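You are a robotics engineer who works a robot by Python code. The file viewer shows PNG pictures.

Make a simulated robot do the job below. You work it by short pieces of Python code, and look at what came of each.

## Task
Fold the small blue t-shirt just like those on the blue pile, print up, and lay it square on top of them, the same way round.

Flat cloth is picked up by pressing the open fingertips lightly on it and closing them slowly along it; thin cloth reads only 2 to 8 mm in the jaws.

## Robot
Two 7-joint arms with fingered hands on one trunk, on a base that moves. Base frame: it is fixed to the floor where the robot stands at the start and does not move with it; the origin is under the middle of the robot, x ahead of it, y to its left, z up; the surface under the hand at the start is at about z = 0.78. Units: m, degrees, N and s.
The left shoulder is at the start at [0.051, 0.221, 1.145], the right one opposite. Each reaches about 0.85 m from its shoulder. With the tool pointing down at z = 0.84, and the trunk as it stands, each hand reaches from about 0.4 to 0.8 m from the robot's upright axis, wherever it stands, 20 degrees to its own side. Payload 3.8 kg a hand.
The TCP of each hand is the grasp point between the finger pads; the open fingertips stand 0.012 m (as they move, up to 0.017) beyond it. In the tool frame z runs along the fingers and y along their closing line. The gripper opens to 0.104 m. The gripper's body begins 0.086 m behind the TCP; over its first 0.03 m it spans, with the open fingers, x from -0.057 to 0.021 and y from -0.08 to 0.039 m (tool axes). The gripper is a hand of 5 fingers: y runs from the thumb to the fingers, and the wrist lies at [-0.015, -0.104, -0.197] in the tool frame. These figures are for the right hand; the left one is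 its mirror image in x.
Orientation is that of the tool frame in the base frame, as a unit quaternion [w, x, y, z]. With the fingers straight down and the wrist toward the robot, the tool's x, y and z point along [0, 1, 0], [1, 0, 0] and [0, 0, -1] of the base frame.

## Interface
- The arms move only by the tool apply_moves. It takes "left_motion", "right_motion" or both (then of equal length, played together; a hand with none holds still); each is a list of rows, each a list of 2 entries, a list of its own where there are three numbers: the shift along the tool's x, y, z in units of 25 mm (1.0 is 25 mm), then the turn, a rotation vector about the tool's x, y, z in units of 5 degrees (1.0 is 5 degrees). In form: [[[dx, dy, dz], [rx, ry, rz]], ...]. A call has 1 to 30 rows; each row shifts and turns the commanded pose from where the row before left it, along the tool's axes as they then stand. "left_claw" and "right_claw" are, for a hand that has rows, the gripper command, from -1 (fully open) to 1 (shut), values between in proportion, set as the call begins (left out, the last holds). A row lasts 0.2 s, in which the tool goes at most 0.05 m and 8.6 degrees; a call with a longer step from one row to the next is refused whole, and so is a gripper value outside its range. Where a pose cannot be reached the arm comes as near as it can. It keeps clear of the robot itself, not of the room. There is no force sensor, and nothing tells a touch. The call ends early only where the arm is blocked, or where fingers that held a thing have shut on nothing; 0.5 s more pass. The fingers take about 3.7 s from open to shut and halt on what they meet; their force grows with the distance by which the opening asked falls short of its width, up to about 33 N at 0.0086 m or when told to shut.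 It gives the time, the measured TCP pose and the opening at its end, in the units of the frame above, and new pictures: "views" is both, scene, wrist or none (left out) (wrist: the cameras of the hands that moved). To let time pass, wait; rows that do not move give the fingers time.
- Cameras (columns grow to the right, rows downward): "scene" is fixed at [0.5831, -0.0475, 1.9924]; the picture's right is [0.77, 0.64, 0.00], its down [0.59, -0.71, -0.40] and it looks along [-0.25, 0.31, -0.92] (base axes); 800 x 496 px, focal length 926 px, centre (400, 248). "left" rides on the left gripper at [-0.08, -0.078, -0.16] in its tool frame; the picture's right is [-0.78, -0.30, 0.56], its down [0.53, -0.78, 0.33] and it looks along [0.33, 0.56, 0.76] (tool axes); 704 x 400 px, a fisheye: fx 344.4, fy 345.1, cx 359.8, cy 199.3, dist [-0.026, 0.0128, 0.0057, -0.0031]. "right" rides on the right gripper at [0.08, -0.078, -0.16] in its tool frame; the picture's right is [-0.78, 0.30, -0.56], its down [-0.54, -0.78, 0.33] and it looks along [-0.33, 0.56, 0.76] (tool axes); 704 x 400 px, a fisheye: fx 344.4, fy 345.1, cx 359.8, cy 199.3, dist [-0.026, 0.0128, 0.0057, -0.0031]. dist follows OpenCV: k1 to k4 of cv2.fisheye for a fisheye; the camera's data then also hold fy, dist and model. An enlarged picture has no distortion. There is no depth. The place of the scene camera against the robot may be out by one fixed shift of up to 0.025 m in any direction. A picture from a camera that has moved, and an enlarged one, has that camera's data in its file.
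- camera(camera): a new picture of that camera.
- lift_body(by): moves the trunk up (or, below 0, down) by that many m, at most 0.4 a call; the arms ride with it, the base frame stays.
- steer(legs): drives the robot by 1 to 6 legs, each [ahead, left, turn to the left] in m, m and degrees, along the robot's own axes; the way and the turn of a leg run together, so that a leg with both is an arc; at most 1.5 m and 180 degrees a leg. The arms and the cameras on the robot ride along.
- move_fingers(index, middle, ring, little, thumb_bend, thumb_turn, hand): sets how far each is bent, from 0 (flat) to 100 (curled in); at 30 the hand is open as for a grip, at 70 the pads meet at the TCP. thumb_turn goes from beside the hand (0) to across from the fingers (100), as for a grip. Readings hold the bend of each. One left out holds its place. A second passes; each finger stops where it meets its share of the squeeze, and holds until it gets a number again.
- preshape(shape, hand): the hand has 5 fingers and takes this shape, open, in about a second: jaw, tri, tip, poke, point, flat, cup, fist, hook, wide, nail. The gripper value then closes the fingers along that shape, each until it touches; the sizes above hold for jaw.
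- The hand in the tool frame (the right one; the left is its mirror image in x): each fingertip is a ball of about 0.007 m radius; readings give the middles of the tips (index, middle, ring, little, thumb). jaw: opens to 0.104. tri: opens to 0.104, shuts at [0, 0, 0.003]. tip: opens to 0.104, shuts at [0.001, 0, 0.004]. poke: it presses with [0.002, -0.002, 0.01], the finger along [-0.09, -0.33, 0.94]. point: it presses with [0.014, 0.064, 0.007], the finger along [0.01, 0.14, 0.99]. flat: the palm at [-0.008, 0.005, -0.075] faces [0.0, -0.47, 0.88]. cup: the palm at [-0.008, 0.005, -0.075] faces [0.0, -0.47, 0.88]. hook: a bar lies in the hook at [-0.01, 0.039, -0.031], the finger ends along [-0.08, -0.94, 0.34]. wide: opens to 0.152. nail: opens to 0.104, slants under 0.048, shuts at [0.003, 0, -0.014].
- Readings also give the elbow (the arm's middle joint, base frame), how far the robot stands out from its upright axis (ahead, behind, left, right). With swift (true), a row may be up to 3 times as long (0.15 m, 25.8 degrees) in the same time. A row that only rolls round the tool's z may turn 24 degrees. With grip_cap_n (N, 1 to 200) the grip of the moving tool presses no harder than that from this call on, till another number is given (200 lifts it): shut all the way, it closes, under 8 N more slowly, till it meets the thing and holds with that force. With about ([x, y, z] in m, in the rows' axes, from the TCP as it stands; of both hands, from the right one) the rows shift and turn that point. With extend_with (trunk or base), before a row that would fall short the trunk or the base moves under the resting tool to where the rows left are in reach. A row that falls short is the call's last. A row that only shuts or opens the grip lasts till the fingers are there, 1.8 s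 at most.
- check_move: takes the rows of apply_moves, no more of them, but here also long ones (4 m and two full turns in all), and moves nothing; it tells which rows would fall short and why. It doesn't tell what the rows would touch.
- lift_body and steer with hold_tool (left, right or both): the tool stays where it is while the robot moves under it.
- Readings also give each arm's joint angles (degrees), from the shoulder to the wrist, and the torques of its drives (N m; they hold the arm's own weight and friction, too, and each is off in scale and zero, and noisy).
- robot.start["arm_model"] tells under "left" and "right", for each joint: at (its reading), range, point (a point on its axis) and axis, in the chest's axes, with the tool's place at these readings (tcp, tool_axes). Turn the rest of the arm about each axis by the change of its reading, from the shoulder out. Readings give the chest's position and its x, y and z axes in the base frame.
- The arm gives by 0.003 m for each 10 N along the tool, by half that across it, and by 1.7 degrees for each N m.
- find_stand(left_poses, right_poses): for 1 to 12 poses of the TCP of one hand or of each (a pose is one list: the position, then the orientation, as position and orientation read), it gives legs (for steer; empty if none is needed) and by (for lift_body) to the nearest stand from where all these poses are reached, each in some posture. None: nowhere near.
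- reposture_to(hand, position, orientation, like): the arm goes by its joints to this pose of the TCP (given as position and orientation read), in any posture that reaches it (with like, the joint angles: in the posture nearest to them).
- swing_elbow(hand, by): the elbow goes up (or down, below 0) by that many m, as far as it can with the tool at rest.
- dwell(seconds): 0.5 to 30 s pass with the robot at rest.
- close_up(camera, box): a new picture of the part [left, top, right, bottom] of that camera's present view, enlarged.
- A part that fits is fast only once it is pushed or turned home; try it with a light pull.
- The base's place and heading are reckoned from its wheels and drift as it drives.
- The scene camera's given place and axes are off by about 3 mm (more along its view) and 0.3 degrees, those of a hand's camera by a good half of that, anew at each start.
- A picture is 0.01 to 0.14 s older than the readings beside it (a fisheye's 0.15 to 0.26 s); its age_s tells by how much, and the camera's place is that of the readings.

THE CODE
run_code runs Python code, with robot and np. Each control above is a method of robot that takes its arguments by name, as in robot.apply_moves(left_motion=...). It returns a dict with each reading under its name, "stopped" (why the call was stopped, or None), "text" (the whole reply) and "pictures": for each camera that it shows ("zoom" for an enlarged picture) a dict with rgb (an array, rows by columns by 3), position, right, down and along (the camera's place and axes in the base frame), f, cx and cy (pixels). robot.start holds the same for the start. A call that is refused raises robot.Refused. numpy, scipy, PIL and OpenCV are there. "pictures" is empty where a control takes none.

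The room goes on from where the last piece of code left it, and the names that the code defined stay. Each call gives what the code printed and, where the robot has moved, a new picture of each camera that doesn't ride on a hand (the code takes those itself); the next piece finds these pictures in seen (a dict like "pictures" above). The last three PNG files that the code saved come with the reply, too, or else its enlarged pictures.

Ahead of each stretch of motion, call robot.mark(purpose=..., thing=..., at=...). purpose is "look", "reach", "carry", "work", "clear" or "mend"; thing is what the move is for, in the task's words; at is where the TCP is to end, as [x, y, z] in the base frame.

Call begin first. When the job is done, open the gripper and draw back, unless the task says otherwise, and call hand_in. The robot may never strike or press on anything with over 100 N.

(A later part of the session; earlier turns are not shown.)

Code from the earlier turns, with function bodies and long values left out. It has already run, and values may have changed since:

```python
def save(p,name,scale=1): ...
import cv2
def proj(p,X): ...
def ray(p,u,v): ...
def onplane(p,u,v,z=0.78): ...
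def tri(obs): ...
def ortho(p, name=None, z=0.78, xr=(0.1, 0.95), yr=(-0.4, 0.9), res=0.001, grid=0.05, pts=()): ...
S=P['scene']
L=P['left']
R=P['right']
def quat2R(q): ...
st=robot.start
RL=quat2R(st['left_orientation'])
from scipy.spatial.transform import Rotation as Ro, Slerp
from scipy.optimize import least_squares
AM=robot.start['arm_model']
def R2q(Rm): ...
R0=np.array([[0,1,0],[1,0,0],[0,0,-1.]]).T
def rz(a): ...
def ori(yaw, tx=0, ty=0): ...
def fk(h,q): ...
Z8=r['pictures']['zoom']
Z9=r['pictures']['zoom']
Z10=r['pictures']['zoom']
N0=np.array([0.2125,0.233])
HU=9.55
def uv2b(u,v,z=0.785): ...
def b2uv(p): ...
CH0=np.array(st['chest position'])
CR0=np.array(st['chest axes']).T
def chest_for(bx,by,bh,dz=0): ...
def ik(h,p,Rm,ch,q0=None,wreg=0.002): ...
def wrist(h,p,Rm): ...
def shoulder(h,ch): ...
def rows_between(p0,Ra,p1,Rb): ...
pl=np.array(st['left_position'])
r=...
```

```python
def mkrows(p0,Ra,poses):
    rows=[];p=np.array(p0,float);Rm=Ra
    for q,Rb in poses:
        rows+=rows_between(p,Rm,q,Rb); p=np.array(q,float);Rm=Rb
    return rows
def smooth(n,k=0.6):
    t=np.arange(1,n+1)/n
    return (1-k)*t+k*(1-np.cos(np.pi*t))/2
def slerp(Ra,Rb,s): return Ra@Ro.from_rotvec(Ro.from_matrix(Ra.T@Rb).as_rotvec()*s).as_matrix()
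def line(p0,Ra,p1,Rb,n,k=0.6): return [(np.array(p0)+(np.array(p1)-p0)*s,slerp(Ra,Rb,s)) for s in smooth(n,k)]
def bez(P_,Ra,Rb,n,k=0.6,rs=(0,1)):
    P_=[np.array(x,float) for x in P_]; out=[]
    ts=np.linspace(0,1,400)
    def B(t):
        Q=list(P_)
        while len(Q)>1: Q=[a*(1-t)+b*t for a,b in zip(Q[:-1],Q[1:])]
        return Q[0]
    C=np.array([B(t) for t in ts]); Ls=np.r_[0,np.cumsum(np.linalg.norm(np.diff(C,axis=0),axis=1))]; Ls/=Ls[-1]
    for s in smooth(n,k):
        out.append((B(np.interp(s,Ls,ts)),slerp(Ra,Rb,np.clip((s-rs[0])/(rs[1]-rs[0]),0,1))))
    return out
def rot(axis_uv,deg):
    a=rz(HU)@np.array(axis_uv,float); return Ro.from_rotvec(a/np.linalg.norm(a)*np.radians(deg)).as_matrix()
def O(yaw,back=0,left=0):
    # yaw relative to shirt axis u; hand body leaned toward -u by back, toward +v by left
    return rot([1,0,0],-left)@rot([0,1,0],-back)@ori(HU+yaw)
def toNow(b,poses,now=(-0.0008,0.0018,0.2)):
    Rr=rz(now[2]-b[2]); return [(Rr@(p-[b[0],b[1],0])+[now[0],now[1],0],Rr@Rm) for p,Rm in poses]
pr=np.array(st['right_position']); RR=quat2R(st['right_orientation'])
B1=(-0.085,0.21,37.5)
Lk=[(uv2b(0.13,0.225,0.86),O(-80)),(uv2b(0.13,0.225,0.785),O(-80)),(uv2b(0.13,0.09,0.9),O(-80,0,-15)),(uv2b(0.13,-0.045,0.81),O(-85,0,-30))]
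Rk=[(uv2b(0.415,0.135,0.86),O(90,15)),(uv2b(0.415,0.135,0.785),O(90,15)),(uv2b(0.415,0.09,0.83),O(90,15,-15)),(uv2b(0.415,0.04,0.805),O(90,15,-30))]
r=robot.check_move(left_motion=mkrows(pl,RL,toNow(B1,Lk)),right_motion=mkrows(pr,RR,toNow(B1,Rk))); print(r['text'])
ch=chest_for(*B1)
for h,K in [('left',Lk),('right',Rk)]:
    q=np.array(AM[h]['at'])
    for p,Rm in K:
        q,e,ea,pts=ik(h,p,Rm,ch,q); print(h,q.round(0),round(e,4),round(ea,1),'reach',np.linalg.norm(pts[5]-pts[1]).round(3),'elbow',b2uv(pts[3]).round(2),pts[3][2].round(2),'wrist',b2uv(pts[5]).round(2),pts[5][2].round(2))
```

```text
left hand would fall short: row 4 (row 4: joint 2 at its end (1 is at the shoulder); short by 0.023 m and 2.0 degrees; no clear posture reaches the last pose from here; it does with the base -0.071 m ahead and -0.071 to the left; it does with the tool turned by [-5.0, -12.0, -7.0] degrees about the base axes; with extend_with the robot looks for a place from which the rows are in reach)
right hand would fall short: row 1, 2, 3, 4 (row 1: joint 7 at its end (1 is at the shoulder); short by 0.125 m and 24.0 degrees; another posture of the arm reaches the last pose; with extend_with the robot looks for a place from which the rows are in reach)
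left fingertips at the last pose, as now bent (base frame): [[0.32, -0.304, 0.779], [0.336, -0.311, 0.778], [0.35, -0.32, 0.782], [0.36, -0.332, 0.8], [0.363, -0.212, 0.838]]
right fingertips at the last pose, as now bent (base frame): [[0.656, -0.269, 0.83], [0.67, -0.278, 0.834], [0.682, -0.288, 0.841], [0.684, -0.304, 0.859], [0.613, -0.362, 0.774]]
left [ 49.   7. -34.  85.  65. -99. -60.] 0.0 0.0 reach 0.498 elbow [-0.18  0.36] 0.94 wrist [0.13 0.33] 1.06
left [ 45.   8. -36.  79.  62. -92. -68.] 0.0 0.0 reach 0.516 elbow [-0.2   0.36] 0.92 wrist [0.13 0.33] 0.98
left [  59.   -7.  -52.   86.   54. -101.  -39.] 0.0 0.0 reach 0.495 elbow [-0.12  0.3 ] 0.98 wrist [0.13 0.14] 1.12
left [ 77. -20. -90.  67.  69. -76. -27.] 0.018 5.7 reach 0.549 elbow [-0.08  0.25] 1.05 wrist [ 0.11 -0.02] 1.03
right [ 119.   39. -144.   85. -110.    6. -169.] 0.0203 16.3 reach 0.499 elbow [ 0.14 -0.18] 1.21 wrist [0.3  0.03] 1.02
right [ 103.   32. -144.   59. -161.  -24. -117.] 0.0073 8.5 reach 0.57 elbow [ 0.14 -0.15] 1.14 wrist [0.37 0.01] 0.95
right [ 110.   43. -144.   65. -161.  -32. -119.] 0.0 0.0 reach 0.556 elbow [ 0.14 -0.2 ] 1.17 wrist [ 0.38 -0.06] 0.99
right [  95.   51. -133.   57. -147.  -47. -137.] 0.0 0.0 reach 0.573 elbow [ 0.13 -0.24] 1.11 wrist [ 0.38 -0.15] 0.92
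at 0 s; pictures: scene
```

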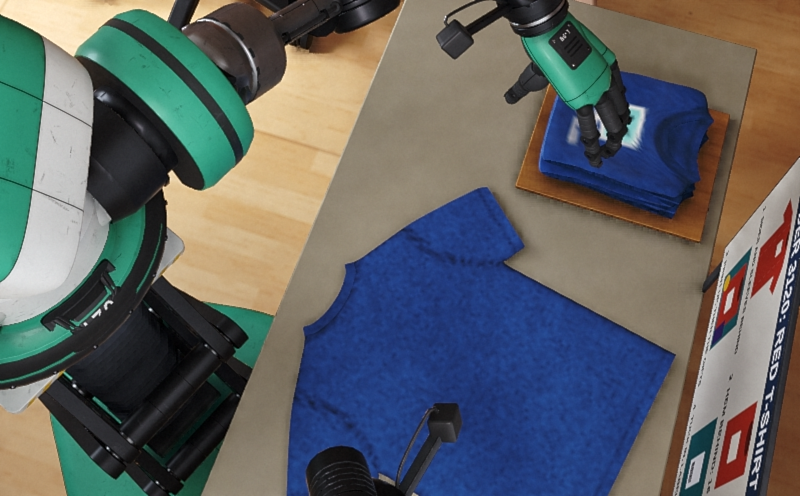

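```python
def nrm(a): a=np.array(a,float); return a/np.linalg.norm(a)
def rv(a,t): return Ro.from_rotvec(a*t).as_matrix()
def sp1(a,p,q):
    p=p-a*(a@p); q=q-a*(a@q); return np.arctan2(a@np.cross(p,q),p@q)
def dec3(a1,a2,a3,Rm):
    p=a3;q=Rm@a3; d=a1@a2
    al=(d*(a2@p)-a1@q)/(d*d-1); be=(d*(a1@q)-a2@p)/(d*d-1); cr=np.cross(a1,a2)
    g2=(1-al*al-be*be-2*al*be*d)/(cr@cr)
    if g2<0: g2=0
    out=[]
    for s in (1,-1):
        c=al*a1+be*a2+s*np.sqrt(g2)*cr
        t2=sp1(a2,p,c); t1=sp1(a1,c,q); R3=(rv(a1,t1)@rv(a2,t2)).T@Rm
        x=nrm(np.cross(a3,a2)); t3=sp1(a3,x,R3@x); out.append(np.degrees([t1,t2,t3]))
    return out
wrap=lambda a:(np.array(a)+180)%360-180
_tab={}
for h in AM:
    es=np.linspace(10,144,135); q=np.array(AM[h]['at'],float); ds=[]
    for e in es: q[3]=e; pp=fk(h,q)[2]; ds.append(np.linalg.norm(pp[5]-pp[1]))
    _tab[h]=(np.array(ds)[::-1],es[::-1])
def allik(h,p,Rm,ch,step=10):
    m=AM[h]; c,CR=ch; pl_=CR.T@(np.array(p)-c); Rl=CR.T@Rm
    ax=[nrm(a) for a in m['axis']]; pt=np.array(m['point']); at=np.array(m['at']); Rt=np.array(m['tool_axes']).T
    U,_,Vt=np.linalg.svd(Rt); Rt=U@Vt
    W=pl_+Rl@Rt.T@(pt[5]-np.array(m['tcp'])); S_=pt[1]; d=np.linalg.norm(W-S_)
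    ds,es=_tab[h]
    if d>ds[-1] or d<ds[0]: return d,[]
    q4=np.interp(d,ds,es); R4=rv(ax[3],np.radians(q4-at[3])); W0=pt[3]+R4@(pt[5]-pt[3])
    a=nrm(W0-S_); b=nrm(W-S_); cr=np.cross(a,b); Rmin=rv(nrm(cr),np.arctan2(np.linalg.norm(cr),a@b))
    rng=np.array(m['range']); out=[]
    for ph in np.arange(0,360,step):
        R123=rv(b,np.radians(ph))@Rmin; R567=(R123@R4).T@Rl@Rt.T
        for s in dec3(*ax[:3],R123):
            for w in dec3(*ax[4:],R567):
                q=np.r_[wrap(at[:3]+s),q4,wrap(at[4:]+w)]
                mg=np.minimum(q-rng[:,0],rng[:,1]-q); mg[3]=99
                if mg.min()>0: out.append((q,mg.min(),CR@(S_+R123@(pt[3]-S_))+c))
    return d,out
def show(h,p,Rm,ch,step=15):
    d,o=allik(h,p,Rm,ch,step); print(h,'uv',b2uv(p).round(2),'reach',round(d,3))
    for q,mg,e in sorted(o,key=lambda x:(x[0][5]>0,x[0][2])): print('   ',q.round(0),int(mg),b2uv(e).round(2),e[2].round(2))
show('right',*Rk[1],ch,20); show('right',*Rk[3],ch,20)
show('left',*Lk[1],ch,20); show('left',Lk[3][0],O(-80,0,-15),ch,20)
```

```text
right uv [0.41 0.14] reach 0.58
    [  94.   35. -117.   54.  138.  -32.  -74.] 25 [ 0.14 -0.16] 1.11
    [ 83.  38. -93.  54. 113. -39. -66.] 50 [ 0.14 -0.17] 1.08
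    [ 71.  36. -68.  54.  93. -48. -63.] 59 [ 0.12 -0.17] 1.04
    [ 61.  31. -45.  54.  76. -56. -64.] 53 [ 0.11 -0.16] 1.01
    [ 55.  23. -25.  54.  60. -64. -68.] 46 [ 0.09 -0.13] 0.98
    [ 53.  14.  -6.  54.  44. -71. -73.] 36 [ 0.08 -0.1 ] 0.96
    [ 53.   4.  11.  54.  28. -76. -80.] 27 [ 0.06 -0.06] 0.96
    [ 56.  -5.  29.  54.  11. -79. -89.] 18 [ 0.05 -0.03] 0.97
    [ 62. -12.  47.  54.  -5. -79. -97.] 10 [0.05 0.01] 0.99
    [  70.  -17.   67.   54.  -21.  -77. -106.] 5 [0.05 0.03] 1.02
    [  80.  -19.   88.   54.  -38.  -73. -114.] 3 [0.06 0.04] 1.06
    [  90.  -18.  108.   54.  -53.  -67. -120.] 4 [0.07 0.04] 1.1
    [  99.  -14.  128.   54.  -69.  -59. -125.] 9 [0.09 0.03] 1.13
    [ 103.   29. -140.   54.  -10.   29.   91.] 7 [ 0.14 -0.13] 1.14
    [  94.   35. -117.   54.  -42.   32.  106.] 29 [ 0.14 -0.16] 1.11
    [ 83.  38. -93.  54. -67.  39. 114.] 54 [ 0.14 -0.17] 1.08
    [ 71.  36. -68.  54. -87.  48. 117.] 54 [ 0.12 -0.17] 1.04
    [  61.   31.  -45.   54. -104.   56.  116.] 53 [ 0.11 -0.16] 1.01
    [  55.   23.  -25.   54. -120.   64.  112.] 43 [ 0.09 -0.13] 0.98
    [  53.   14.   -6.   54. -136.   71.  107.] 27 [ 0.08 -0.1 ] 0.96
    [  53.    4.   11.   54. -152.   76.  100.] 11 [ 0.06 -0.06] 0.96
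    [ 70. -17.  67.  54. 159.  77.  74.] 5 [0.05 0.03] 1.02
    [ 80. -19.  88.  54. 142.  73.  66.] 3 [0.06 0.04] 1.06
    [ 90. -18. 108.  54. 127.  67.  60.] 4 [0.07 0.04] 1.1
    [ 99. -14. 128.  54. 111.  59.  55.] 9 [0.09 0.03] 1.13
right uv [0.42 0.04] reach 0.573
    [  99.   48. -144.   57. -137.  -49. -141.] 2 [ 0.13 -0.23] 1.13
    [  87.   54. -117.   57. -162.  -45. -130.] 2 [ 0.12 -0.25] 1.1
    [  54.   53.  -55.   57.  145.  -47. -106.] 19 [ 0.09 -0.27] 1.02
    [ 43.  45. -30.  57. 122. -54. -98.] 41 [ 0.07 -0.25] 0.98
    [ 39.  36. -10.  57. 102. -62. -94.] 52 [ 0.06 -0.22] 0.95
    [ 39.  26.   8.  57.  84. -71. -93.] 43 [ 0.05 -0.19] 0.93
    [ 42.  16.  24.  57.  67. -80. -96.] 34 [ 0.05 -0.14] 0.93
    [  47.    8.   40.   57.   49.  -88. -101.] 27 [ 0.05 -0.1 ] 0.94
    [  55.    1.   57.   57.   31.  -94. -107.] 21 [ 0.06 -0.07] 0.96
    [  64.   -3.   74.   57.   13.  -97. -116.] 17 [ 0.07 -0.04] 0.99
    [  74.   -4.   92.   57.   -6.  -98. -125.] 17 [ 0.09 -0.03] 1.02
    [  84.   -3.  110.   57.  -25.  -95. -134.] 19 [ 0.11 -0.03] 1.06
    [  92.    2.  128.   57.  -43.  -90. -141.] 19 [ 0.12 -0.04] 1.1
    [ 100.   10.  144.   57.  -61.  -83. -147.] 2 [ 0.13 -0.07] 1.13
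    [  99.   48. -144.   57.   43.   49.   39.] 2 [ 0.13 -0.23] 1.13
    [  87.   54. -117.   57.   18.   45.   50.] 29 [ 0.12 -0.25] 1.1
    [ 70.  56. -86.  57.  -9.  44.  62.] 61 [ 0.1  -0.27] 1.06
    [ 54.  53. -55.  57. -35.  47.  74.] 67 [ 0.09 -0.27] 1.02
    [ 43.  45. -30.  57. -58.  54.  82.] 60 [ 0.07 -0.25] 0.98
    [ 39.  36. -10.  57. -78.  62.  86.] 52 [ 0.06 -0.22] 0.95
    [ 39.  26.   8.  57. -96.  71.  87.] 43 [ 0.05 -0.19] 0.93
    [  42.   16.   24.   57. -113.   80.   84.] 34 [ 0.05 -0.14] 0.93
    [  47.    8.   40.   57. -131.   88.   79.] 27 [ 0.05 -0.1 ] 0.94
    [  55.    1.   57.   57. -149.   94.   73.] 15 [ 0.06 -0.07] 0.96
    [ 84.  -3. 110.  57. 155.  95.  46.] 9 [ 0.11 -0.03] 1.06
    [ 92.   2. 128.  57. 137.  90.  39.] 19 [ 0.12 -0.04] 1.1
    [100.  10. 144.  57. 119.  83.  33.] 2 [ 0.13 -0.07] 1.13
left uv [0.13 0.23] reach 0.516
    [  98.   21. -118.   79.  137.  -45.  -76.] 27 [-0.14  0.45] 1.13
    [ 84.  25. -98.  79. 115. -55. -67.] 47 [-0.16  0.46] 1.07
    [ 70.  24. -77.  79.  97. -66. -63.] 47 [-0.18  0.44] 1.02
    [ 56.  19. -57.  79.  81. -78. -63.] 36 [-0.19  0.41] 0.97
    [ 46.  10. -39.  79.  65. -90. -67.] 25 [-0.2   0.37] 0.93
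    [  39.   -2.  -24.   79.   49. -100.  -73.] 15 [-0.19  0.31] 0.91
    [  35.  -14.  -10.   79.   30. -108.  -83.] 7 [-0.18  0.25] 0.91
    [ 109.   13. -136.   79.  -16.   39.   88.] 11 [-0.12  0.42] 1.18
    [  98.   21. -118.   79.  -43.   45.  104.] 29 [-0.14  0.45] 1.13
    [ 84.  25. -98.  79. -65.  55. 113.] 47 [-0.16  0.46] 1.07
    [ 70.  24. -77.  79. -83.  66. 117.] 47 [-0.18  0.44] 1.02
    [ 56.  19. -57.  79. -99.  78. 117.] 36 [-0.19  0.41] 0.97
    [  46.   10.  -39.   79. -115.   90.  113.] 25 [-0.2   0.37] 0.93
    [  39.   -2.  -24.   79. -131.  100.  107.] 14 [-0.19  0.31] 0.91
    [  35.  -14.  -10.   79. -150.  108.   97.] 7 [-0.18  0.25] 0.91
left uv [ 0.13 -0.04] reach 0.551
    [  95.  -20. -108.   66.  102.  -52.  -26.] 3 [-0.06  0.26] 1.12
    [ 83. -18. -96.  66.  84. -62. -25.] 5 [-0.07  0.26] 1.07
    [ 71. -18. -83.  66.  68. -72. -28.] 5 [-0.09  0.26] 1.02
    [ 59. -20. -70.  66.  52. -81. -33.] 2 [-0.11  0.23] 0.99
    [  95.  -20. -108.   66.  -78.   52.  154.] 3 [-0.06  0.26] 1.12
    [ 83. -18. -96.  66. -96.  62. 155.] 5 [-0.07  0.26] 1.07
    [  71.  -18.  -83.   66. -112.   72.  152.] 5 [-0.09  0.26] 1.02
    [  59.  -20.  -70.   66. -128.   81.  147.] 2 [-0.11  0.23] 0.99
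at 0 s; pictures: none, as the robot has not moved
```

```python
nT=np.array([np.cos(np.radians(20.8)),np.sin(np.radians(20.8))]); tT=np.array([-nT[1],nT[0]]); EDGE=0.227
def best(h,p,Rm,ch):
    d,o=allik(h,p,Rm,ch,15)
    o=[x for x in o if x[0][5]<-10 and x[0][2]<60 and x[2][2]>0.93]
    return d,(max(x[1] for x in o) if o else -1)
def standT(s,hd,gap=0.232):
    b=nT*(EDGE-gap)+tT*s; return (b[0],b[1],hd)
keys=[('left',uv2b(0.13,0.225,0.785),O(-75)),('left',uv2b(0.13,-0.045,0.81),O(-75,0,-20)),('right',uv2b(0.41,0.135,0.785),O(90,15)),('right',uv2b(0.41,0.04,0.805),O(90,15,-30))]
for s in [0.08,0.12,0.16,0.2,0.24]:
    for hd in [15,22,30,37]:
        b=standT(s,hd); ch=chest_for(*b)
        print(s,hd,np.round(b[:2],3),b2uv(b).round(3),[(round(d,3),int(m)) for d,m in (best(h,p,Rm,ch) for h,p,Rm in keys)])
```

```text
0.08 15 [-0.033  0.073] [-0.269 -0.117] [(np.float64(0.45), 52), (np.float64(0.394), 44), (np.float64(0.696), -1), (np.float64(0.64), -1)]
0.08 22 [-0.033  0.073] [-0.269 -0.117] [(np.float64(0.472), 50), (np.float64(0.419), 46), (np.float64(0.67), -1), (np.float64(0.614), 31)]
0.08 30 [-0.033  0.073] [-0.269 -0.117] [(np.float64(0.499), 48), (np.float64(0.448), 40), (np.float64(0.639), -1), (np.float64(0.586), 44)]
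0.08 37 [-0.033  0.073] [-0.269 -0.117] [(np.float64(0.524), 45), (np.float64(0.472), 31), (np.float64(0.613), 34), (np.float64(0.562), 54)]
0.12 15 [-0.047  0.11 ] [-0.277 -0.078] [(np.float64(0.439), 56), (np.float64(0.414), 46), (np.float64(0.683), -1), (np.float64(0.637), -1)]
0.12 22 [-0.047  0.11 ] [-0.277 -0.078] [(np.float64(0.461), 54), (np.float64(0.439), 42), (np.float64(0.656), -1), (np.float64(0.611), 36)]
0.12 30 [-0.047  0.11 ] [-0.277 -0.078] [(np.float64(0.489), 51), (np.float64(0.467), 33), (np.float64(0.626), -1), (np.float64(0.583), 47)]
0.12 37 [-0.047  0.11 ] [-0.277 -0.078] [(np.float64(0.515), 48), (np.float64(0.49), 24), (np.float64(0.599), 43), (np.float64(0.56), 57)]
0.16 15 [-0.061  0.148] [-0.284 -0.039] [(np.float64(0.431), 59), (np.float64(0.438), 44), (np.float64(0.672), -1), (np.float64(0.636), -1)]
0.16 22 [-0.061  0.148] [-0.284 -0.039] [(np.float64(0.454), 57), (np.float64(0.462), 35), (np.float64(0.645), -1), (np.float64(0.611), 37)]
0.16 30 [-0.061  0.148] [-0.284 -0.039] [(np.float64(0.483), 54), (np.float64(0.489), 25), (np.float64(0.615), 33), (np.float64(0.584), 51)]
0.16 37 [-0.061  0.148] [-0.284 -0.039] [(np.float64(0.509), 51), (np.float64(0.511), 17), (np.float64(0.589), 50), (np.float64(0.561), 55)]
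0.2 15 [-0.076  0.185] [-0.292  0.001] [(np.float64(0.426), 63), (np.float64(0.463), 37), (np.float64(0.664), -1), (np.float64(0.638), -1)]
0.2 22 [-0.076  0.185] [-0.292  0.001] [(np.float64(0.451), 60), (np.float64(0.487), 28), (np.float64(0.637), -1), (np.float64(0.613), 39)]
0.2 30 [-0.076  0.185] [-0.292  0.001] [(np.float64(0.48), 57), (np.float64(0.513), 18), (np.float64(0.606), 41), (np.float64(0.587), 53)]
0.2 37 [-0.076  0.185] [-0.292  0.001] [(np.float64(0.506), 53), (np.float64(0.534), 9), (np.float64(0.581), 57), (np.float64(0.565), 53)]
0.24 15 [-0.09   0.223] [-0.3   0.04] [(np.float64(0.425), 65), (np.float64(0.491), 29), (np.float64(0.657), -1), (np.float64(0.643), -1)]
0.24 22 [-0.09   0.223] [-0.3   0.04] [(np.float64(0.451), 63), (np.float64(0.514), 20), (np.float64(0.63), -1), (np.float64(0.618), 41)]
0.24 30 [-0.09   0.223] [-0.3   0.04] [(np.float64(0.48), 59), (np.float64(0.539), 10), (np.float64(0.601), 47), (np.float64(0.592), 52)]
0.24 37 [-0.09   0.223] [-0.3   0.04] [(np.float64(0.506), 48), (np.float64(0.559), 0), (np.float64(0.575), 60), (np.float64(0.572), 52)]
at 0 s; pictures: none, as the robot has not moved
```

```python
B1=standT(0.165,37,0.233); ch=chest_for(*B1); print(B1)
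show('right',pr,RR,ch,30); show('left',pl,RL,ch,30)
show('right',uv2b(0.34,0.08,0.93),O(70,10),ch,30)
```

```text
(np.float64(-0.0642016028557187), np.float64(0.15211559483089357), 37)
right uv [ 0.33 -0.27] reach 0.384
    [ 84.  98. -58. 115.  70. -83.  53.] 31 [-0.02 -0.47] 1.16
    [ 16. 145. -25. 115. 107. -36.  54.] 1 [-0.06 -0.37] 1.38
    [ 32. 121. -22. 115.  87. -60.  58.] 26 [-0.05 -0.45] 1.28
    [  17.   68.   25.  115.   51. -104.   41.] 10 [ 0.02 -0.43] 1.05
    [  65.   -2.   42.  115.  -38. -113.  -31.] 1 [ 0.09 -0.1 ] 1.0
    [ 86. -19.  60. 115. -60. -95. -47.] 4 [ 0.08 -0.02] 1.1
    [142. -23. 112. 115. -95. -49. -58.] 0 [ 0.01 -0.03] 1.33
    [ 165.   -9.  132.  115. -124.  -26.  -45.] 4 [-0.03 -0.13] 1.41
    [  84.   98.  -58.  115. -110.   83. -127.] 31 [-0.02 -0.47] 1.16
    [  16.  145.  -25.  115.  -73.   36. -126.] 1 [-0.06 -0.37] 1.38
    [  32.  121.  -22.  115.  -93.   60. -122.] 26 [-0.05 -0.45] 1.28
    [  17.   68.   25.  115. -129.  104. -139.] 10 [ 0.02 -0.43] 1.05
    [ 65.  -2.  42. 115. 142. 113. 149.] 1 [ 0.09 -0.1 ] 1.0
    [ 86. -19.  60. 115. 120.  95. 133.] 4 [ 0.08 -0.02] 1.1
    [142. -23. 112. 115.  85.  49. 122.] 0 [ 0.01 -0.03] 1.33
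    [165.  -9. 132. 115.  56.  26. 135.] 4 [-0.03 -0.13] 1.41
left uv [0.2  0.21] reach 0.466
    [ 145.   24. -123.   94.  117.  -45.   24.] 23 [-0.21  0.36] 1.34
    [120.  31. -93.  94.  92. -65.  31.] 49 [-0.18  0.41] 1.24
    [ 95.  26. -61.  94.  71. -85.  27.] 29 [-0.15  0.4 ] 1.14
    [  77.   10.  -36.   94.   48. -103.   17.] 12 [-0.11  0.34] 1.06
    [  66.  -10.  -17.   94.   20. -115.   -1.] 0 [-0.09  0.25] 1.02
    [ 145.   24. -123.   94.  -63.   45. -156.] 16 [-0.21  0.36] 1.34
    [ 120.   31.  -93.   94.  -88.   65. -149.] 22 [-0.18  0.41] 1.24
    [  95.   26.  -61.   94. -109.   85. -153.] 19 [-0.15  0.4 ] 1.14
    [  77.   10.  -36.   94. -132.  103. -163.] 8 [-0.11  0.34] 1.06
right uv [0.34 0.08] reach 0.462
    [ 113.   53. -113.   95.   89.  -37.   -1.] 33 [ 0.13 -0.31] 1.18
    [ 75.  52. -63.  95.  71. -58.  -6.] 57 [ 0.13 -0.31] 1.08
    [ 52.  35. -28.  95.  53. -76. -16.] 38 [ 0.1  -0.26] 0.98
    [ 44.  13.  -6.  95.  33. -91. -32.] 24 [ 0.06 -0.17] 0.93
    [ 46. -10.  14.  95.  10. -98. -51.] 13 [ 0.02 -0.08] 0.93
    [-43. 143.  30.  95. 121. -17. -12.] 4 [ 0.12 -0.26] 1.28
    [  52.   35.  -28.   95. -127.   76.  164.] 8 [ 0.1  -0.26] 0.98
    [  44.   13.   -6.   95. -147.   91.  148.] 17 [ 0.06 -0.17] 0.93
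    [-43. 143.  30.  95. -59.  17. 168.] 4 [ 0.12 -0.26] 1.28
at 0 s; pictures: none, as the robot has not moved
```

```python
nS=np.array([0.9386,0.345]); SIGN=0.780
def handpts(h,p,Rm):
    sx=1 if h=='right' else -1
    L_=np.array([[0,0.06,0.01],[0,-0.065,0.01],[-0.058*sx,0.065,-0.02],[0.024*sx,0.074,-0.03],[-0.058*sx,0.04,-0.1],[0.1*sx,-0.078,-0.16],[0.08*sx,-0.1,-0.18],[-0.015*sx,-0.104,-0.197]])
    return np.array(p)+L_@Rm.T
def trace(h,qa,qb,ch,n=11):
    for s in np.linspace(0,1,n):
        q=np.array(qa)*(1-s)+np.array(qb)*s; p,Rm,pts=fk(h,q); p=ch[1]@p+ch[0]; Rm=ch[1]@Rm; H=handpts(h,p,Rm)
        print(round(s,1),p.round(2),b2uv(p).round(2),'sign gap',(SIGN-(H[:,:2]@nS).max()).round(3),'zmin',H[:,2].min().round(2))
trace('right',[84,98,-58,115,-110,83,-127],[75,52,-63,95,71,-58,-6],ch)
print(); trace('right',st['right_joint angles'],[75,52,-63,95,71,-58,-6],ch)
```

```text
0.0 [0.58 0.03 1.06] [ 0.33 -0.26] sign gap 0.147 zmin 1.05
0.1 [0.55 0.14 1.06] [ 0.32 -0.15] sign gap 0.133 zmin 1.04
0.2 [0.52 0.24 1.11] [ 0.31 -0.05] sign gap 0.13 zmin 1.04
0.3 [0.51 0.29 1.17] [0.3  0.01] sign gap 0.125 zmin 1.08
0.4 [0.53 0.32 1.23] [0.33 0.04] sign gap 0.112 zmin 1.13
0.5 [0.58 0.33 1.26] [0.38 0.04] sign gap 0.091 zmin 1.17
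0.6 [0.63 0.33 1.24] [0.43 0.03] sign gap 0.055 zmin 1.12
0.7 [0.67 0.34 1.18] [0.47 0.03] sign gap 0.019 zmin 1.06
0.8 [0.67 0.35 1.09] [0.47 0.04] sign gap 0.01 zmin 1.03
0.9 [0.62 0.36 1.  ] [0.43 0.06] sign gap 0.022 zmin 0.98
1.0 [0.54 0.37 0.93] [0.34 0.08] sign gap 0.071 zmin 0.92

0.0 [0.39 0.52 1.06] [0.22 0.25] sign gap 0.159 zmin 1.05
0.1 [0.32 0.55 1.05] [0.16 0.29] sign gap 0.207 zmin 1.03
0.2 [0.27 0.56 1.09] [0.11 0.32] sign gap 0.246 zmin 1.03
0.3 [0.26 0.58 1.16] [0.1  0.33] sign gap 0.226 zmin 1.07
0.4 [0.3  0.58 1.22] [0.14 0.33] sign gap 0.169 zmin 1.12
0.5 [0.38 0.57 1.26] [0.22 0.31] sign gap 0.137 zmin 1.17
0.6 [0.48 0.55 1.25] [0.32 0.27] sign gap 0.116 zmin 1.11
0.7 [0.56 0.52 1.19] [0.39 0.23] sign gap 0.047 zmin 1.06
0.8 [0.6  0.48 1.1 ] [0.43 0.18] sign gap 0.037 zmin 1.03
0.9 [0.59 0.42 1.  ] [0.41 0.13] sign gap 0.033 zmin 0.98
1.0 [0.54 0.37 0.93] [0.34 0.08] sign gap 0.071 zmin 0.92
at 0 s; pictures: none, as the robot has not moved
```

```python
th=np.radians(B1[2]-0.2); chord=rz(-0.2)[:2,:2]@(np.array(B1[:2])-[-0.0008,0.0018])
leg=rz(-np.degrees(th)/2)[:2,:2]@chord/(np.sin(th/2)/(th/2)); print(leg)
robot.mark(purpose='reach',thing='left sleeve and left hem corner of the small blue t-shirt',at=[float(x) for x in uv2b(0.13,0.225,0.785)])
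r=robot.steer(legs=[[float(leg[0]),float(leg[1]),float(np.degrees(th))]],hold_tool='both')
print(r['text']); last=r
```

```text
[-0.01235678  0.16551727]
time: 5.3
left_position: [0.3715, 0.4715, 1.0965]
left_orientation: [-0.002, 0.704, 0.71, -0.001]
left_grip_width: 0.1038
left_shape: jaw
left_bend: [30.0, 30.0, 30.0, 30.0, 30.0, 97.0]
left_fingertips: [[-0.0062, 0.0581, 0.0033], [0.0114, 0.0595, 0.0039], [0.028, 0.0603, 0.0003], [0.0436, 0.057, -0.0191], [0.0006, -0.0592, 0.002]]
left_joint angles: [-31.1, 146.9, 52.4, 101.0, 114.2, -45.6, 25.7]
left_joint torques: [11.0, 1.09, 6.81, -5.33, -0.41, 0.75, -0.07]
left_elbow: [-0.0499, 0.565, 1.3328]
right_position: [0.5791, 0.0228, 1.0558]
right_orientation: [-0.002, 0.707, 0.707, -0.003]
right_grip_width: 0.1038
right_shape: jaw
right_bend: [30.0, 30.0, 30.0, 30.0, 30.0, 97.0]
right_fingertips: [[0.0057, 0.0585, 0.0026], [-0.0114, 0.0591, 0.0048], [-0.0282, 0.059, 0.0002], [-0.043, 0.0572, -0.0187], [-0.0002, -0.0588, 0.002]]
right_joint angles: [87.6, 88.2, -60.5, 115.3, -113.3, 87.6, -123.8]
right_joint torques: [8.63, 1.1, 7.86, -0.38, -0.77, -0.59, 0.09]
right_elbow: [0.2971, -0.249, 1.1529]
trunk travel left (down, up): [-0.223, 0.233]
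robot x, y, heading: [-0.0491, 0.1378, 32.4]
stands out: [0.61, 0.36, 0.44, 0.58]
chest position: [-0.0409, 0.1435, 1.1504]
chest axes: [[0.8377, 0.5272, -0.1427], [-0.5326, 0.8464, 0.0002], [0.1209, 0.0758, 0.9898]]
cut short: leg 1
at 5 s; pictures: scene
```

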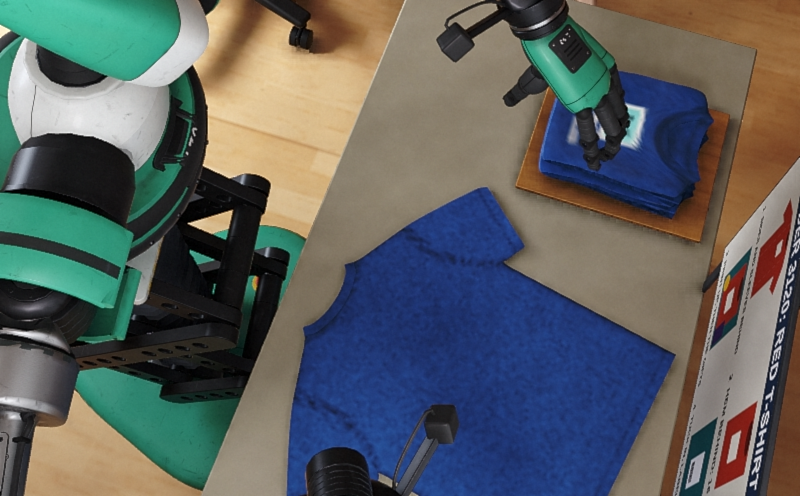

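```python
def chest(r): return np.array(r['chest position']),np.array(r['chest axes']).T
ch=chest(last)
keys=[('left',uv2b(0.13,0.225,0.785),O(-75)),('left',uv2b(0.13,-0.045,0.81),O(-75,0,-25)),('right',uv2b(0.41,0.135,0.785),O(90,15)),('right',uv2b(0.41,0.135,0.785),O(90,20)),('right',uv2b(0.41,0.135,0.785),O(80,15)),('right',uv2b(0.41,0.04,0.805),O(90,15,-30))]
print([(round(d,3),int(m)) for d,m in (best(h,p,Rm,ch) for h,p,Rm in keys)])
def pick(h,p,Rm,ch,ez=1.05):
    d,o=allik(h,p,Rm,ch,5); o=[x for x in o if x[0][5]<-10 and x[0][2]<0 and x[0][0]>0 and x[0][1]>5]
    return min(o,key=lambda x:abs(x[2][2]-ez)-0.001*x[1])[0]
WL=(uv2b(0.13,0.23,0.92),O(-65)); WR=(uv2b(0.28,-0.03,0.95),O(65,10))
qL=pick('left',*WL,ch); qR=pick('right',*WR,ch); print(qL.round(),qR.round())
trace('left',last['left_joint angles'],qL,ch); print(); trace('right',last['right_joint angles'],qR,ch)
pl=np.array(last['left_position']);RL=quat2R(last['left_orientation'])
print(robot.check_move(left_motion=mkrows(pl,RL,[WL,keys[0][1:],keys[1][1:]]))['text'])
```

```text
[(np.float64(0.487), 53), (np.float64(0.491), 22), (np.float64(0.604), 39), (np.float64(0.591), 43), (np.float64(0.59), 43), (np.float64(0.57), 54)]
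[ 71.  48. -60. 100.  98. -74. -43.] [ 54.  61. -40. 117.  66. -66.   1.]
0.0 [0.37 0.47 1.1 ] [0.2  0.21] sign gap 0.188 zmin 1.09
0.1 [0.32 0.59 1.13] [0.17 0.33] sign gap 0.198 zmin 1.11
0.2 [0.26 0.68 1.13] [0.12 0.43] sign gap 0.232 zmin 1.12
0.3 [0.2  0.74 1.12] [0.07 0.5 ] sign gap 0.269 zmin 1.11
0.4 [0.15 0.76 1.08] [0.03 0.53] sign gap 0.301 zmin 1.07
0.5 [0.14 0.76 1.03] [0.01 0.53] sign gap 0.317 zmin 1.02
0.6 [0.15 0.73 0.98] [0.02 0.5 ] sign gap 0.308 zmin 0.97
0.7 [0.19 0.69 0.95] [0.05 0.45] sign gap 0.284 zmin 0.94
0.8 [0.23 0.62 0.93] [0.08 0.38] sign gap 0.26 zmin 0.91
0.9 [0.27 0.55 0.92] [0.11 0.31] sign gap 0.249 zmin 0.91
1.0 [0.3  0.48 0.92] [0.13 0.23] sign gap 0.258 zmin 0.91

0.0 [0.58 0.02 1.06] [ 0.33 -0.27] sign gap 0.151 zmin 1.05
0.1 [0.54 0.13 1.06] [ 0.31 -0.15] sign gap 0.149 zmin 1.04
0.2 [0.49 0.22 1.1 ] [ 0.27 -0.06] sign gap 0.161 zmin 1.04
0.3 [0.47 0.27 1.17] [ 0.26 -0.  ] sign gap 0.172 zmin 1.08
0.4 [0.47 0.29 1.24] [0.27 0.02] sign gap 0.173 zmin 1.13
0.5 [0.52 0.29 1.27] [0.31 0.01] sign gap 0.161 zmin 1.18
0.6 [0.57 0.28 1.26] [ 0.36 -0.01] sign gap 0.131 zmin 1.13
0.7 [0.62 0.27 1.2 ] [ 0.4  -0.03] sign gap 0.095 zmin 1.07
0.8 [0.62 0.26 1.11] [ 0.41 -0.04] sign gap 0.086 zmin 1.05
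0.9 [0.58 0.26 1.02] [ 0.36 -0.03] sign gap 0.099 zmin 1.0
1.0 [0.49 0.25 0.95] [ 0.28 -0.03] sign gap 0.15 zmin 0.94
left hand would fall short: row 2, 3 (row 2: joint 1, 2 at its end (1 is at the shoulder); short by 0.009 m and 1.0 degrees; another posture of the arm reaches the last pose; with extend_with the robot looks for a place from which the rows are in reach)
left fingertips at the last pose, as now bent (base frame): [[0.365, 0.162, 0.783], [0.381, 0.168, 0.783], [0.397, 0.172, 0.789], [0.411, 0.173, 0.809], [0.324, 0.26, 0.832]]
at 5 s; pictures: scene
```

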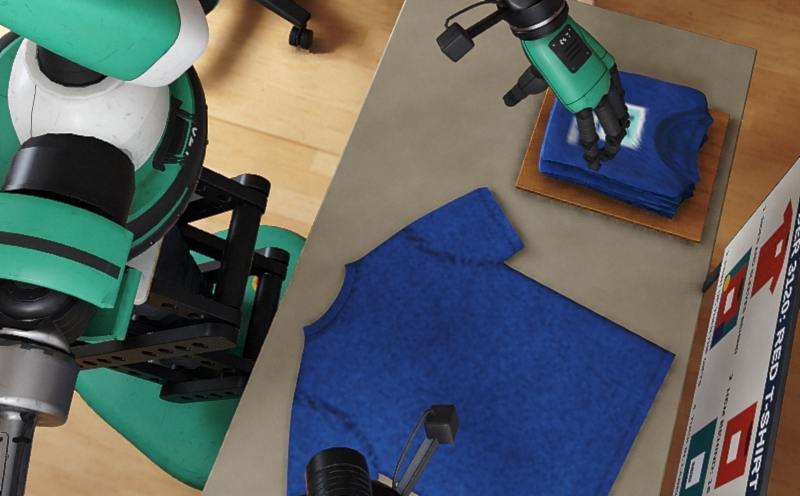

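```python
L1=robot.camera(camera='left')['pictures']['left']; R1=robot.camera(camera='right')['pictures']['right']
robot.mark(purpose='reach',thing='left sleeve of the small blue t-shirt',at=[float(x) for x in WL[0]])
try:
    r=robot.reposture_to(hand='left',position=[float(x) for x in WL[0]],orientation=R2q(WL[1]),like=[float(x) for x in qL]); last=r
    print(r['text'])
except robot.Refused as e: print('refused',e)
```

```text
time: 9.0
left_position: [0.3035, 0.4814, 0.9197]
left_orientation: [-0.002, 0.955, 0.298, 0.0]
left_grip_width: 0.1038
left_shape: jaw
left_bend: [30.0, 30.0, 30.0, 30.0, 30.0, 97.0]
left_fingertips: [[-0.0062, 0.0581, 0.0033], [0.0114, 0.0595, 0.0039], [0.028, 0.0603, 0.0003], [0.0436, 0.057, -0.0191], [0.0006, -0.0592, 0.002]]
left_joint angles: [71.6, 48.2, -61.0, 100.5, 98.5, -73.2, -42.4]
left_joint torques: [11.2, 1.94, 8.5, 1.36, 0.37, 0.58, -0.07]
left_elbow: [-0.064, 0.6269, 1.062]
right_position: [0.5794, 0.0232, 1.0555]
right_orientation: [-0.002, 0.707, 0.708, -0.003]
right_grip_width: 0.1038
right_shape: jaw
right_bend: [30.0, 30.0, 30.0, 30.0, 30.0, 97.0]
right_fingertips: [[0.0057, 0.0585, 0.0026], [-0.0114, 0.0591, 0.0048], [-0.0282, 0.059, 0.0002], [-0.043, 0.0572, -0.0187], [-0.0002, -0.0588, 0.002]]
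right_joint angles: [89.8, 88.2, -62.7, 115.3, -113.3, 87.5, -123.8]
right_joint torques: [9.14, 0.93, 8.22, -0.44, -0.7, -0.54, 0.06]
right_elbow: [0.2971, -0.249, 1.1529]
trunk travel left (down, up): [-0.223, 0.233]
robot x, y, heading: [-0.0491, 0.1378, 32.4]
stands out: [0.54, 0.36, 0.5, 0.58]
chest position: [-0.0405, 0.1437, 1.1503]
chest axes: [[0.8377, 0.5271, -0.1432], [-0.5325, 0.8464, 0.0002], [0.1213, 0.0761, 0.9897]]
at 9 s; pictures: scene
```

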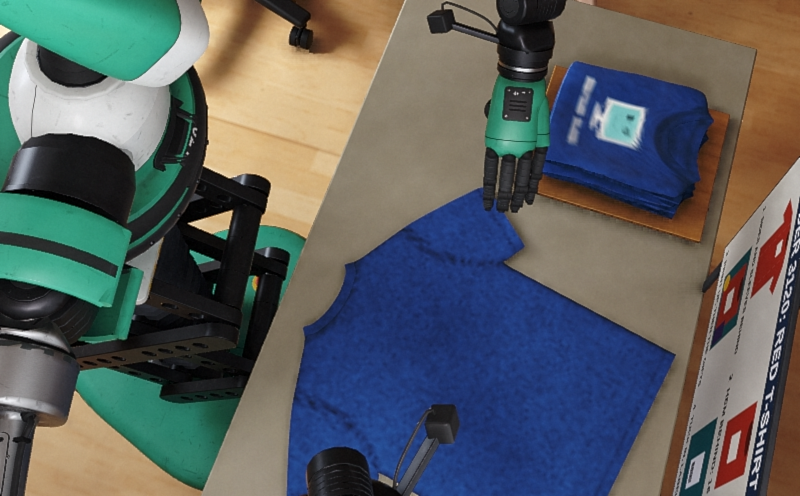

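```python
L2=robot.camera(camera='left')['pictures']['left']
ZP=robot.close_up(camera='scene',box=[500,40,750,250])['pictures']['zoom']
ZR=robot.close_up(camera='scene',box=[270,170,570,400])['pictures']['zoom']
robot.mark(purpose='reach',thing='left hem corner of the small blue t-shirt',at=[float(x) for x in WR[0]])
try:
    r=robot.reposture_to(hand='right',position=[float(x) for x in WR[0]],orientation=R2q(WR[1]),like=[float(x) for x in qR]); last=r
    print(r['text'])
except robot.Refused as e: print('refused',e)
R2=robot.camera(camera='right')['pictures']['right']
save(L2,'l.png',2); save(R2,'r.png',2)
ortho(ZP,'p1.png',z=0.83,xr=(0.22,0.6),yr=(0.5,0.88),res=0.0004,grid=0.02);
```

```text
time: 13.4
left_position: [0.303, 0.4813, 0.9198]
left_orientation: [0.0, 0.955, 0.296, 0.0]
left_grip_width: 0.1038
left_shape: jaw
left_bend: [30.0, 30.0, 30.0, 30.0, 30.0, 97.0]
left_fingertips: [[-0.0062, 0.0581, 0.0033], [0.0114, 0.0595, 0.0039], [0.028, 0.0603, 0.0003], [0.0436, 0.057, -0.0191], [0.0006, -0.0592, 0.002]]
left_joint angles: [71.5, 48.1, -61.0, 100.4, 98.7, -73.3, -42.9]
left_joint torques: [11.23, 1.98, 8.17, 1.2, 0.4, 0.59, -0.11]
left_elbow: [-0.064, 0.6269, 1.062]
right_position: [0.4937, 0.2504, 0.9493]
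right_orientation: [0.081, 0.134, 0.987, 0.026]
right_grip_width: 0.1038
right_shape: jaw
right_bend: [30.0, 30.0, 30.0, 30.0, 30.0, 97.0]
right_fingertips: [[0.0057, 0.0585, 0.0026], [-0.0114, 0.0591, 0.0048], [-0.0282, 0.059, 0.0002], [-0.043, 0.0572, -0.0187], [-0.0002, -0.0588, 0.002]]
right_joint angles: [53.1, 60.7, -39.4, 117.3, 66.1, -66.1, 0.4]
right_joint torques: [12.26, 3.65, 8.01, 1.71, -0.39, 0.61, 0.09]
right_elbow: [0.3501, -0.1619, 1.0491]
trunk travel left (down, up): [-0.223, 0.233]
robot x, y, heading: [-0.0491, 0.1378, 32.4]
stands out: [0.6, 0.36, 0.5, 0.54]
chest position: [-0.0408, 0.1437, 1.1509]
chest axes: [[0.8378, 0.5271, -0.1425], [-0.5325, 0.8464, 0.0], [0.1206, 0.0758, 0.9898]]
at 13 s; pictures: scene, l.png, r.png, p1.png
```

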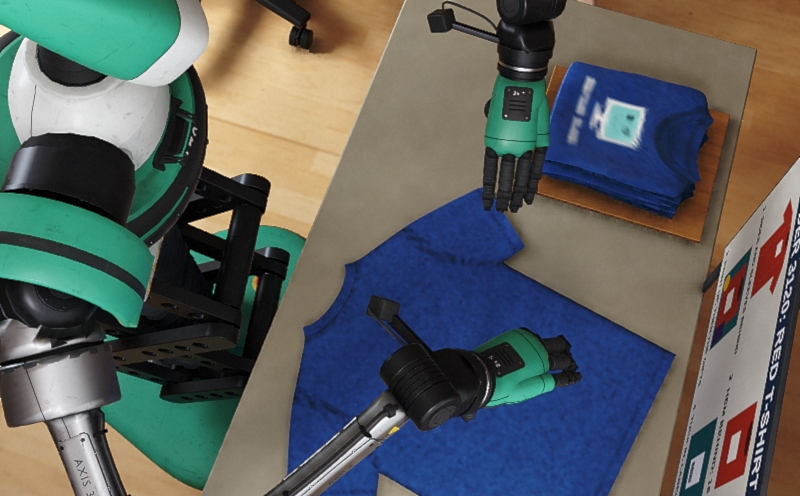

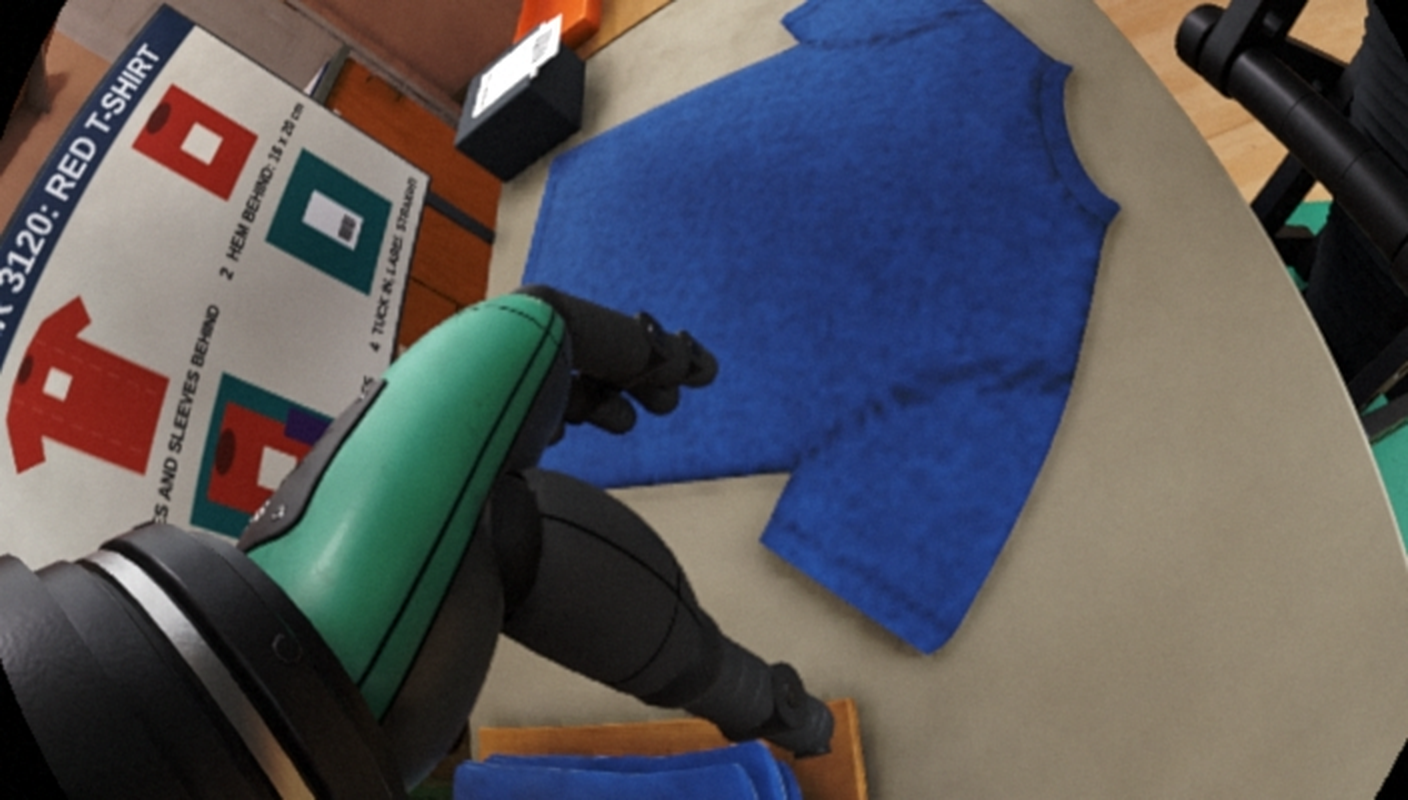

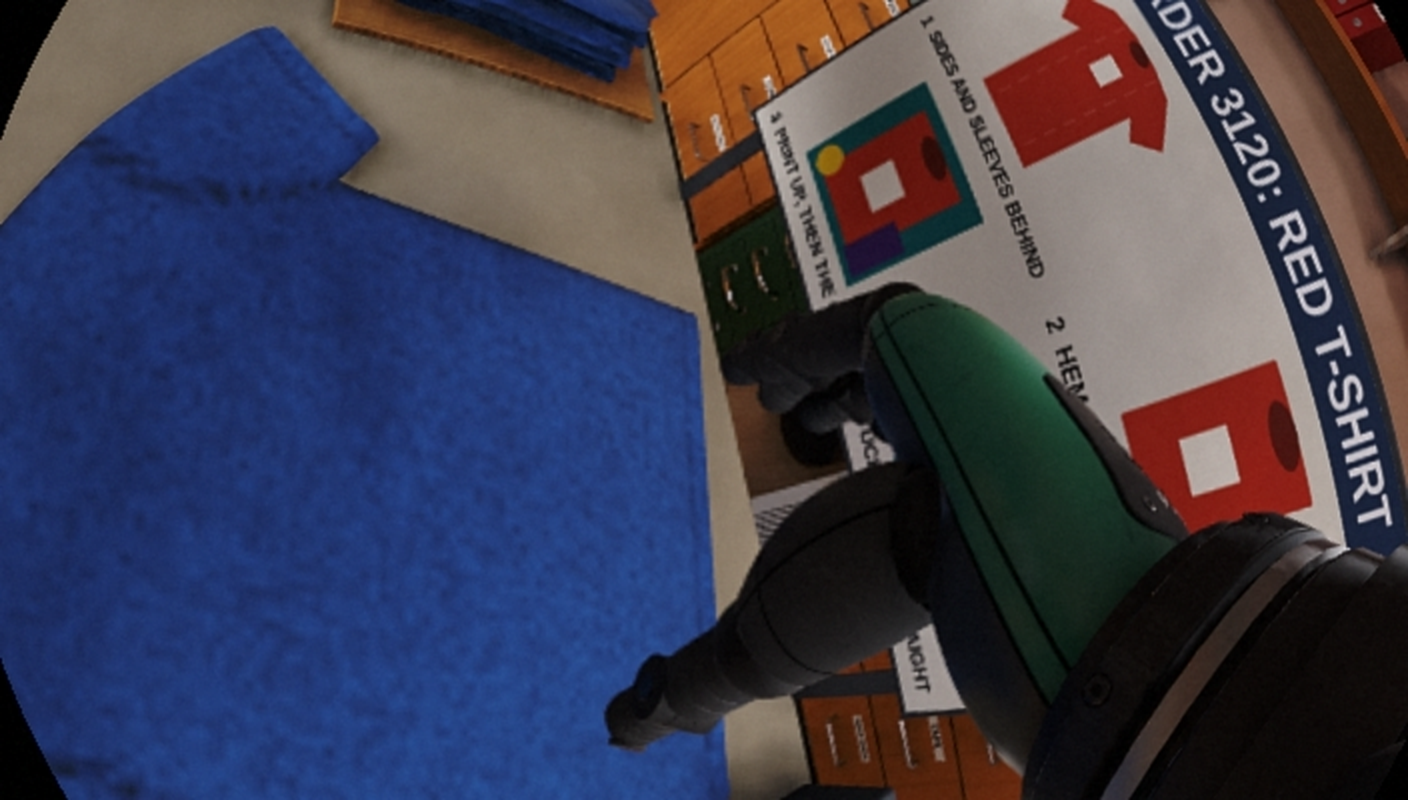

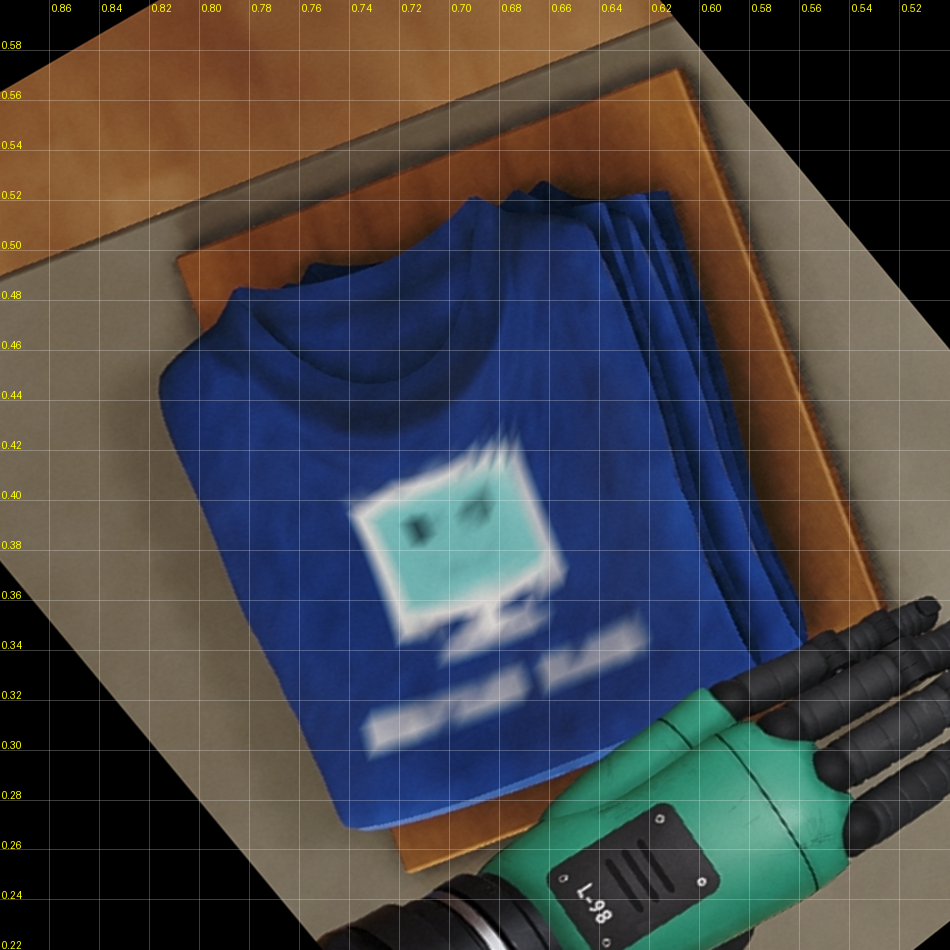

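```python
def corner(p,u,v,w=5):
    g=(p['rgb'][...,2].astype(np.float32)-p['rgb'][...,0].astype(np.float32))
    c=np.array([[[u,v]]],np.float32); cv2.cornerSubPix(g,c,(w,w),(-1,-1),(3,40,0.01)); return float(c[0,0,0]),float(c[0,0,1])
def ob(p,u,v,s=2,ref=True):
    u,v=u/s-0.25,v/s-0.25
    if ref: u,v=corner(p,u,v)
    return (p,u+0.5,v+0.5)
F={'hemL':dict(S=(1351,710),L0=(841,329),L1=(841,329),R0=(26,193),R1=(26,193),R2=(697,316)),
'hemR':dict(L0=(1101,89),L1=(1101,89),R0=(391,379),R1=(391,379),L2=(554,157)),
'pitL':dict(S=(1008,523),L0=(1031,576),L1=(1031,576),L2=(791,471),R2=(341,180)),
'slvLb':dict(S=(1049,492),L0=(978,593),L1=(978,593),L2=(760,541),R2=(379,139)),
'slvLt':dict(S=(974,374),L0=(981,746),L1=(981,746),L2=(931,655),R2=(273,27)),
'neckL':dict(S=(692,529),L0=(1321,681),L1=(1321,681),L2=(1120,208)),
'neckR':dict(S=(608,654),L2=(1072,67)),
'pitR':dict(L0=(1346,262),L1=(1346,262),R0=(271,764),R1=(271,764),L2=(800,42)),
'slvRb':dict(L0=(1352,219),L1=(1352,219),R0=(331,760),R1=(331,760),L2=(782,20))}
C=dict(S=S,L0=L,L1=L1,L2=L2,R0=R,R1=R1,R2=R2)
for k,f in F.items():
    o={c:ob(C[c],*f[c]) for c in f}
    print(k,{c:onplane(*o[c],z=0.778)[:2].round(4).tolist() for c in o})
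    for pr_ in [('L1','L2'),('R1','R2'),('L2','R2'),('S','L2'),('S','R2')]:
        if all(c in o for c in pr_):
            X,e=tri([o[c] for c in pr_]); print('    ',pr_,X.round(4),round(e[0],4))
```

```text
hemL {'S': [0.6379, 0.4734], 'L0': [0.6328, 0.4734], 'L1': [0.6389, 0.4799], 'R0': [0.6254, 0.4561], 'R1': [0.6238, 0.4591], 'R2': [0.623, 0.4678]}
     ('R1', 'R2') [0.6252 0.4671 0.7736] 0.0035
     ('S', 'R2') [0.6381 0.4825 0.7598] 0.0014
hemR {'L0': [0.6913, 0.1474], 'L1': [0.6959, 0.1508], 'R0': [0.6799, 0.1363], 'R1': [0.6791, 0.1385], 'L2': [0.6853, 0.1629]}
     ('L1', 'L2') [0.7107 0.1437 0.7616] 0.0015
pitL {'S': [0.3729, 0.433], 'L0': [0.3706, 0.4306], 'L1': [0.3734, 0.4364], 'L2': [0.373, 0.4349], 'R2': [0.3659, 0.4292]}
     ('L1', 'L2') [0.3728 0.4357 0.7792] 0.0007
     ('L2', 'R2') [0.3692 0.433  0.7773] 0.0042
     ('S', 'L2') [0.3731 0.4341 0.7769] 0.0007
     ('S', 'R2') [0.3677 0.441  0.7608] 0.0023
slvLb {'S': [0.3838, 0.4721], 'L0': [0.3814, 0.4692], 'L1': [0.3847, 0.4751], 'L2': [0.3851, 0.4715], 'R2': [0.3769, 0.4687]}
     ('L1', 'L2') [0.3831 0.4731 0.7827] 0.0014
     ('L2', 'R2') [0.3798 0.4701 0.7802] 0.0038
     ('S', 'L2') [0.3841 0.4715 0.7795] 0.0001
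     ('S', 'R2') [0.3793 0.4789 0.7649] 0.0025
slvLt {'S': [0.2847, 0.5136], 'L0': [0.2825, 0.5092], 'L1': [0.2851, 0.516], 'L2': [0.2858, 0.5137], 'R2': [0.2802, 0.5088]}
     ('L1', 'L2') [0.2848 0.5141 0.7828] 0.0007
     ('L2', 'R2') [0.2827 0.5119 0.7776] 0.0035
     ('S', 'L2') [0.2852 0.5133 0.7792] 0.0004
     ('S', 'R2') [0.28   0.5179 0.7688] 0.0023
neckL {'S': [0.2042, 0.2872], 'L0': [0.2049, 0.285], 'L1': [0.2071, 0.2905], 'L2': [0.2059, 0.2924]}
     ('L1', 'L2') [0.2062 0.2896 0.7737] 0.0002
     ('S', 'L2') [0.2045 0.2888 0.7739] 0.0017
neckR {'S': [0.2214, 0.1796], 'L2': [0.224, 0.1885]}
     ('S', 'L2') [0.2222 0.1813 0.7723] 0.0025
pitR {'L0': [0.4283, 0.0979], 'L1': [0.4308, 0.1027], 'R0': [0.423, 0.0905], 'R1': [0.4213, 0.0923], 'L2': [0.4243, 0.1095]}
     ('L1', 'L2') [0.4334 0.0954 0.7667] 0.0007
slvRb {'L0': [0.4521, 0.0629], 'L1': [0.4543, 0.0674], 'R0': [0.4449, 0.0581], 'R1': [0.4433, 0.0597], 'L2': [0.4481, 0.0711]}
     ('L1', 'L2') [0.4557 0.0612 0.7702] 0.0015
at 13 s; pictures: none, as the robot has not moved
```

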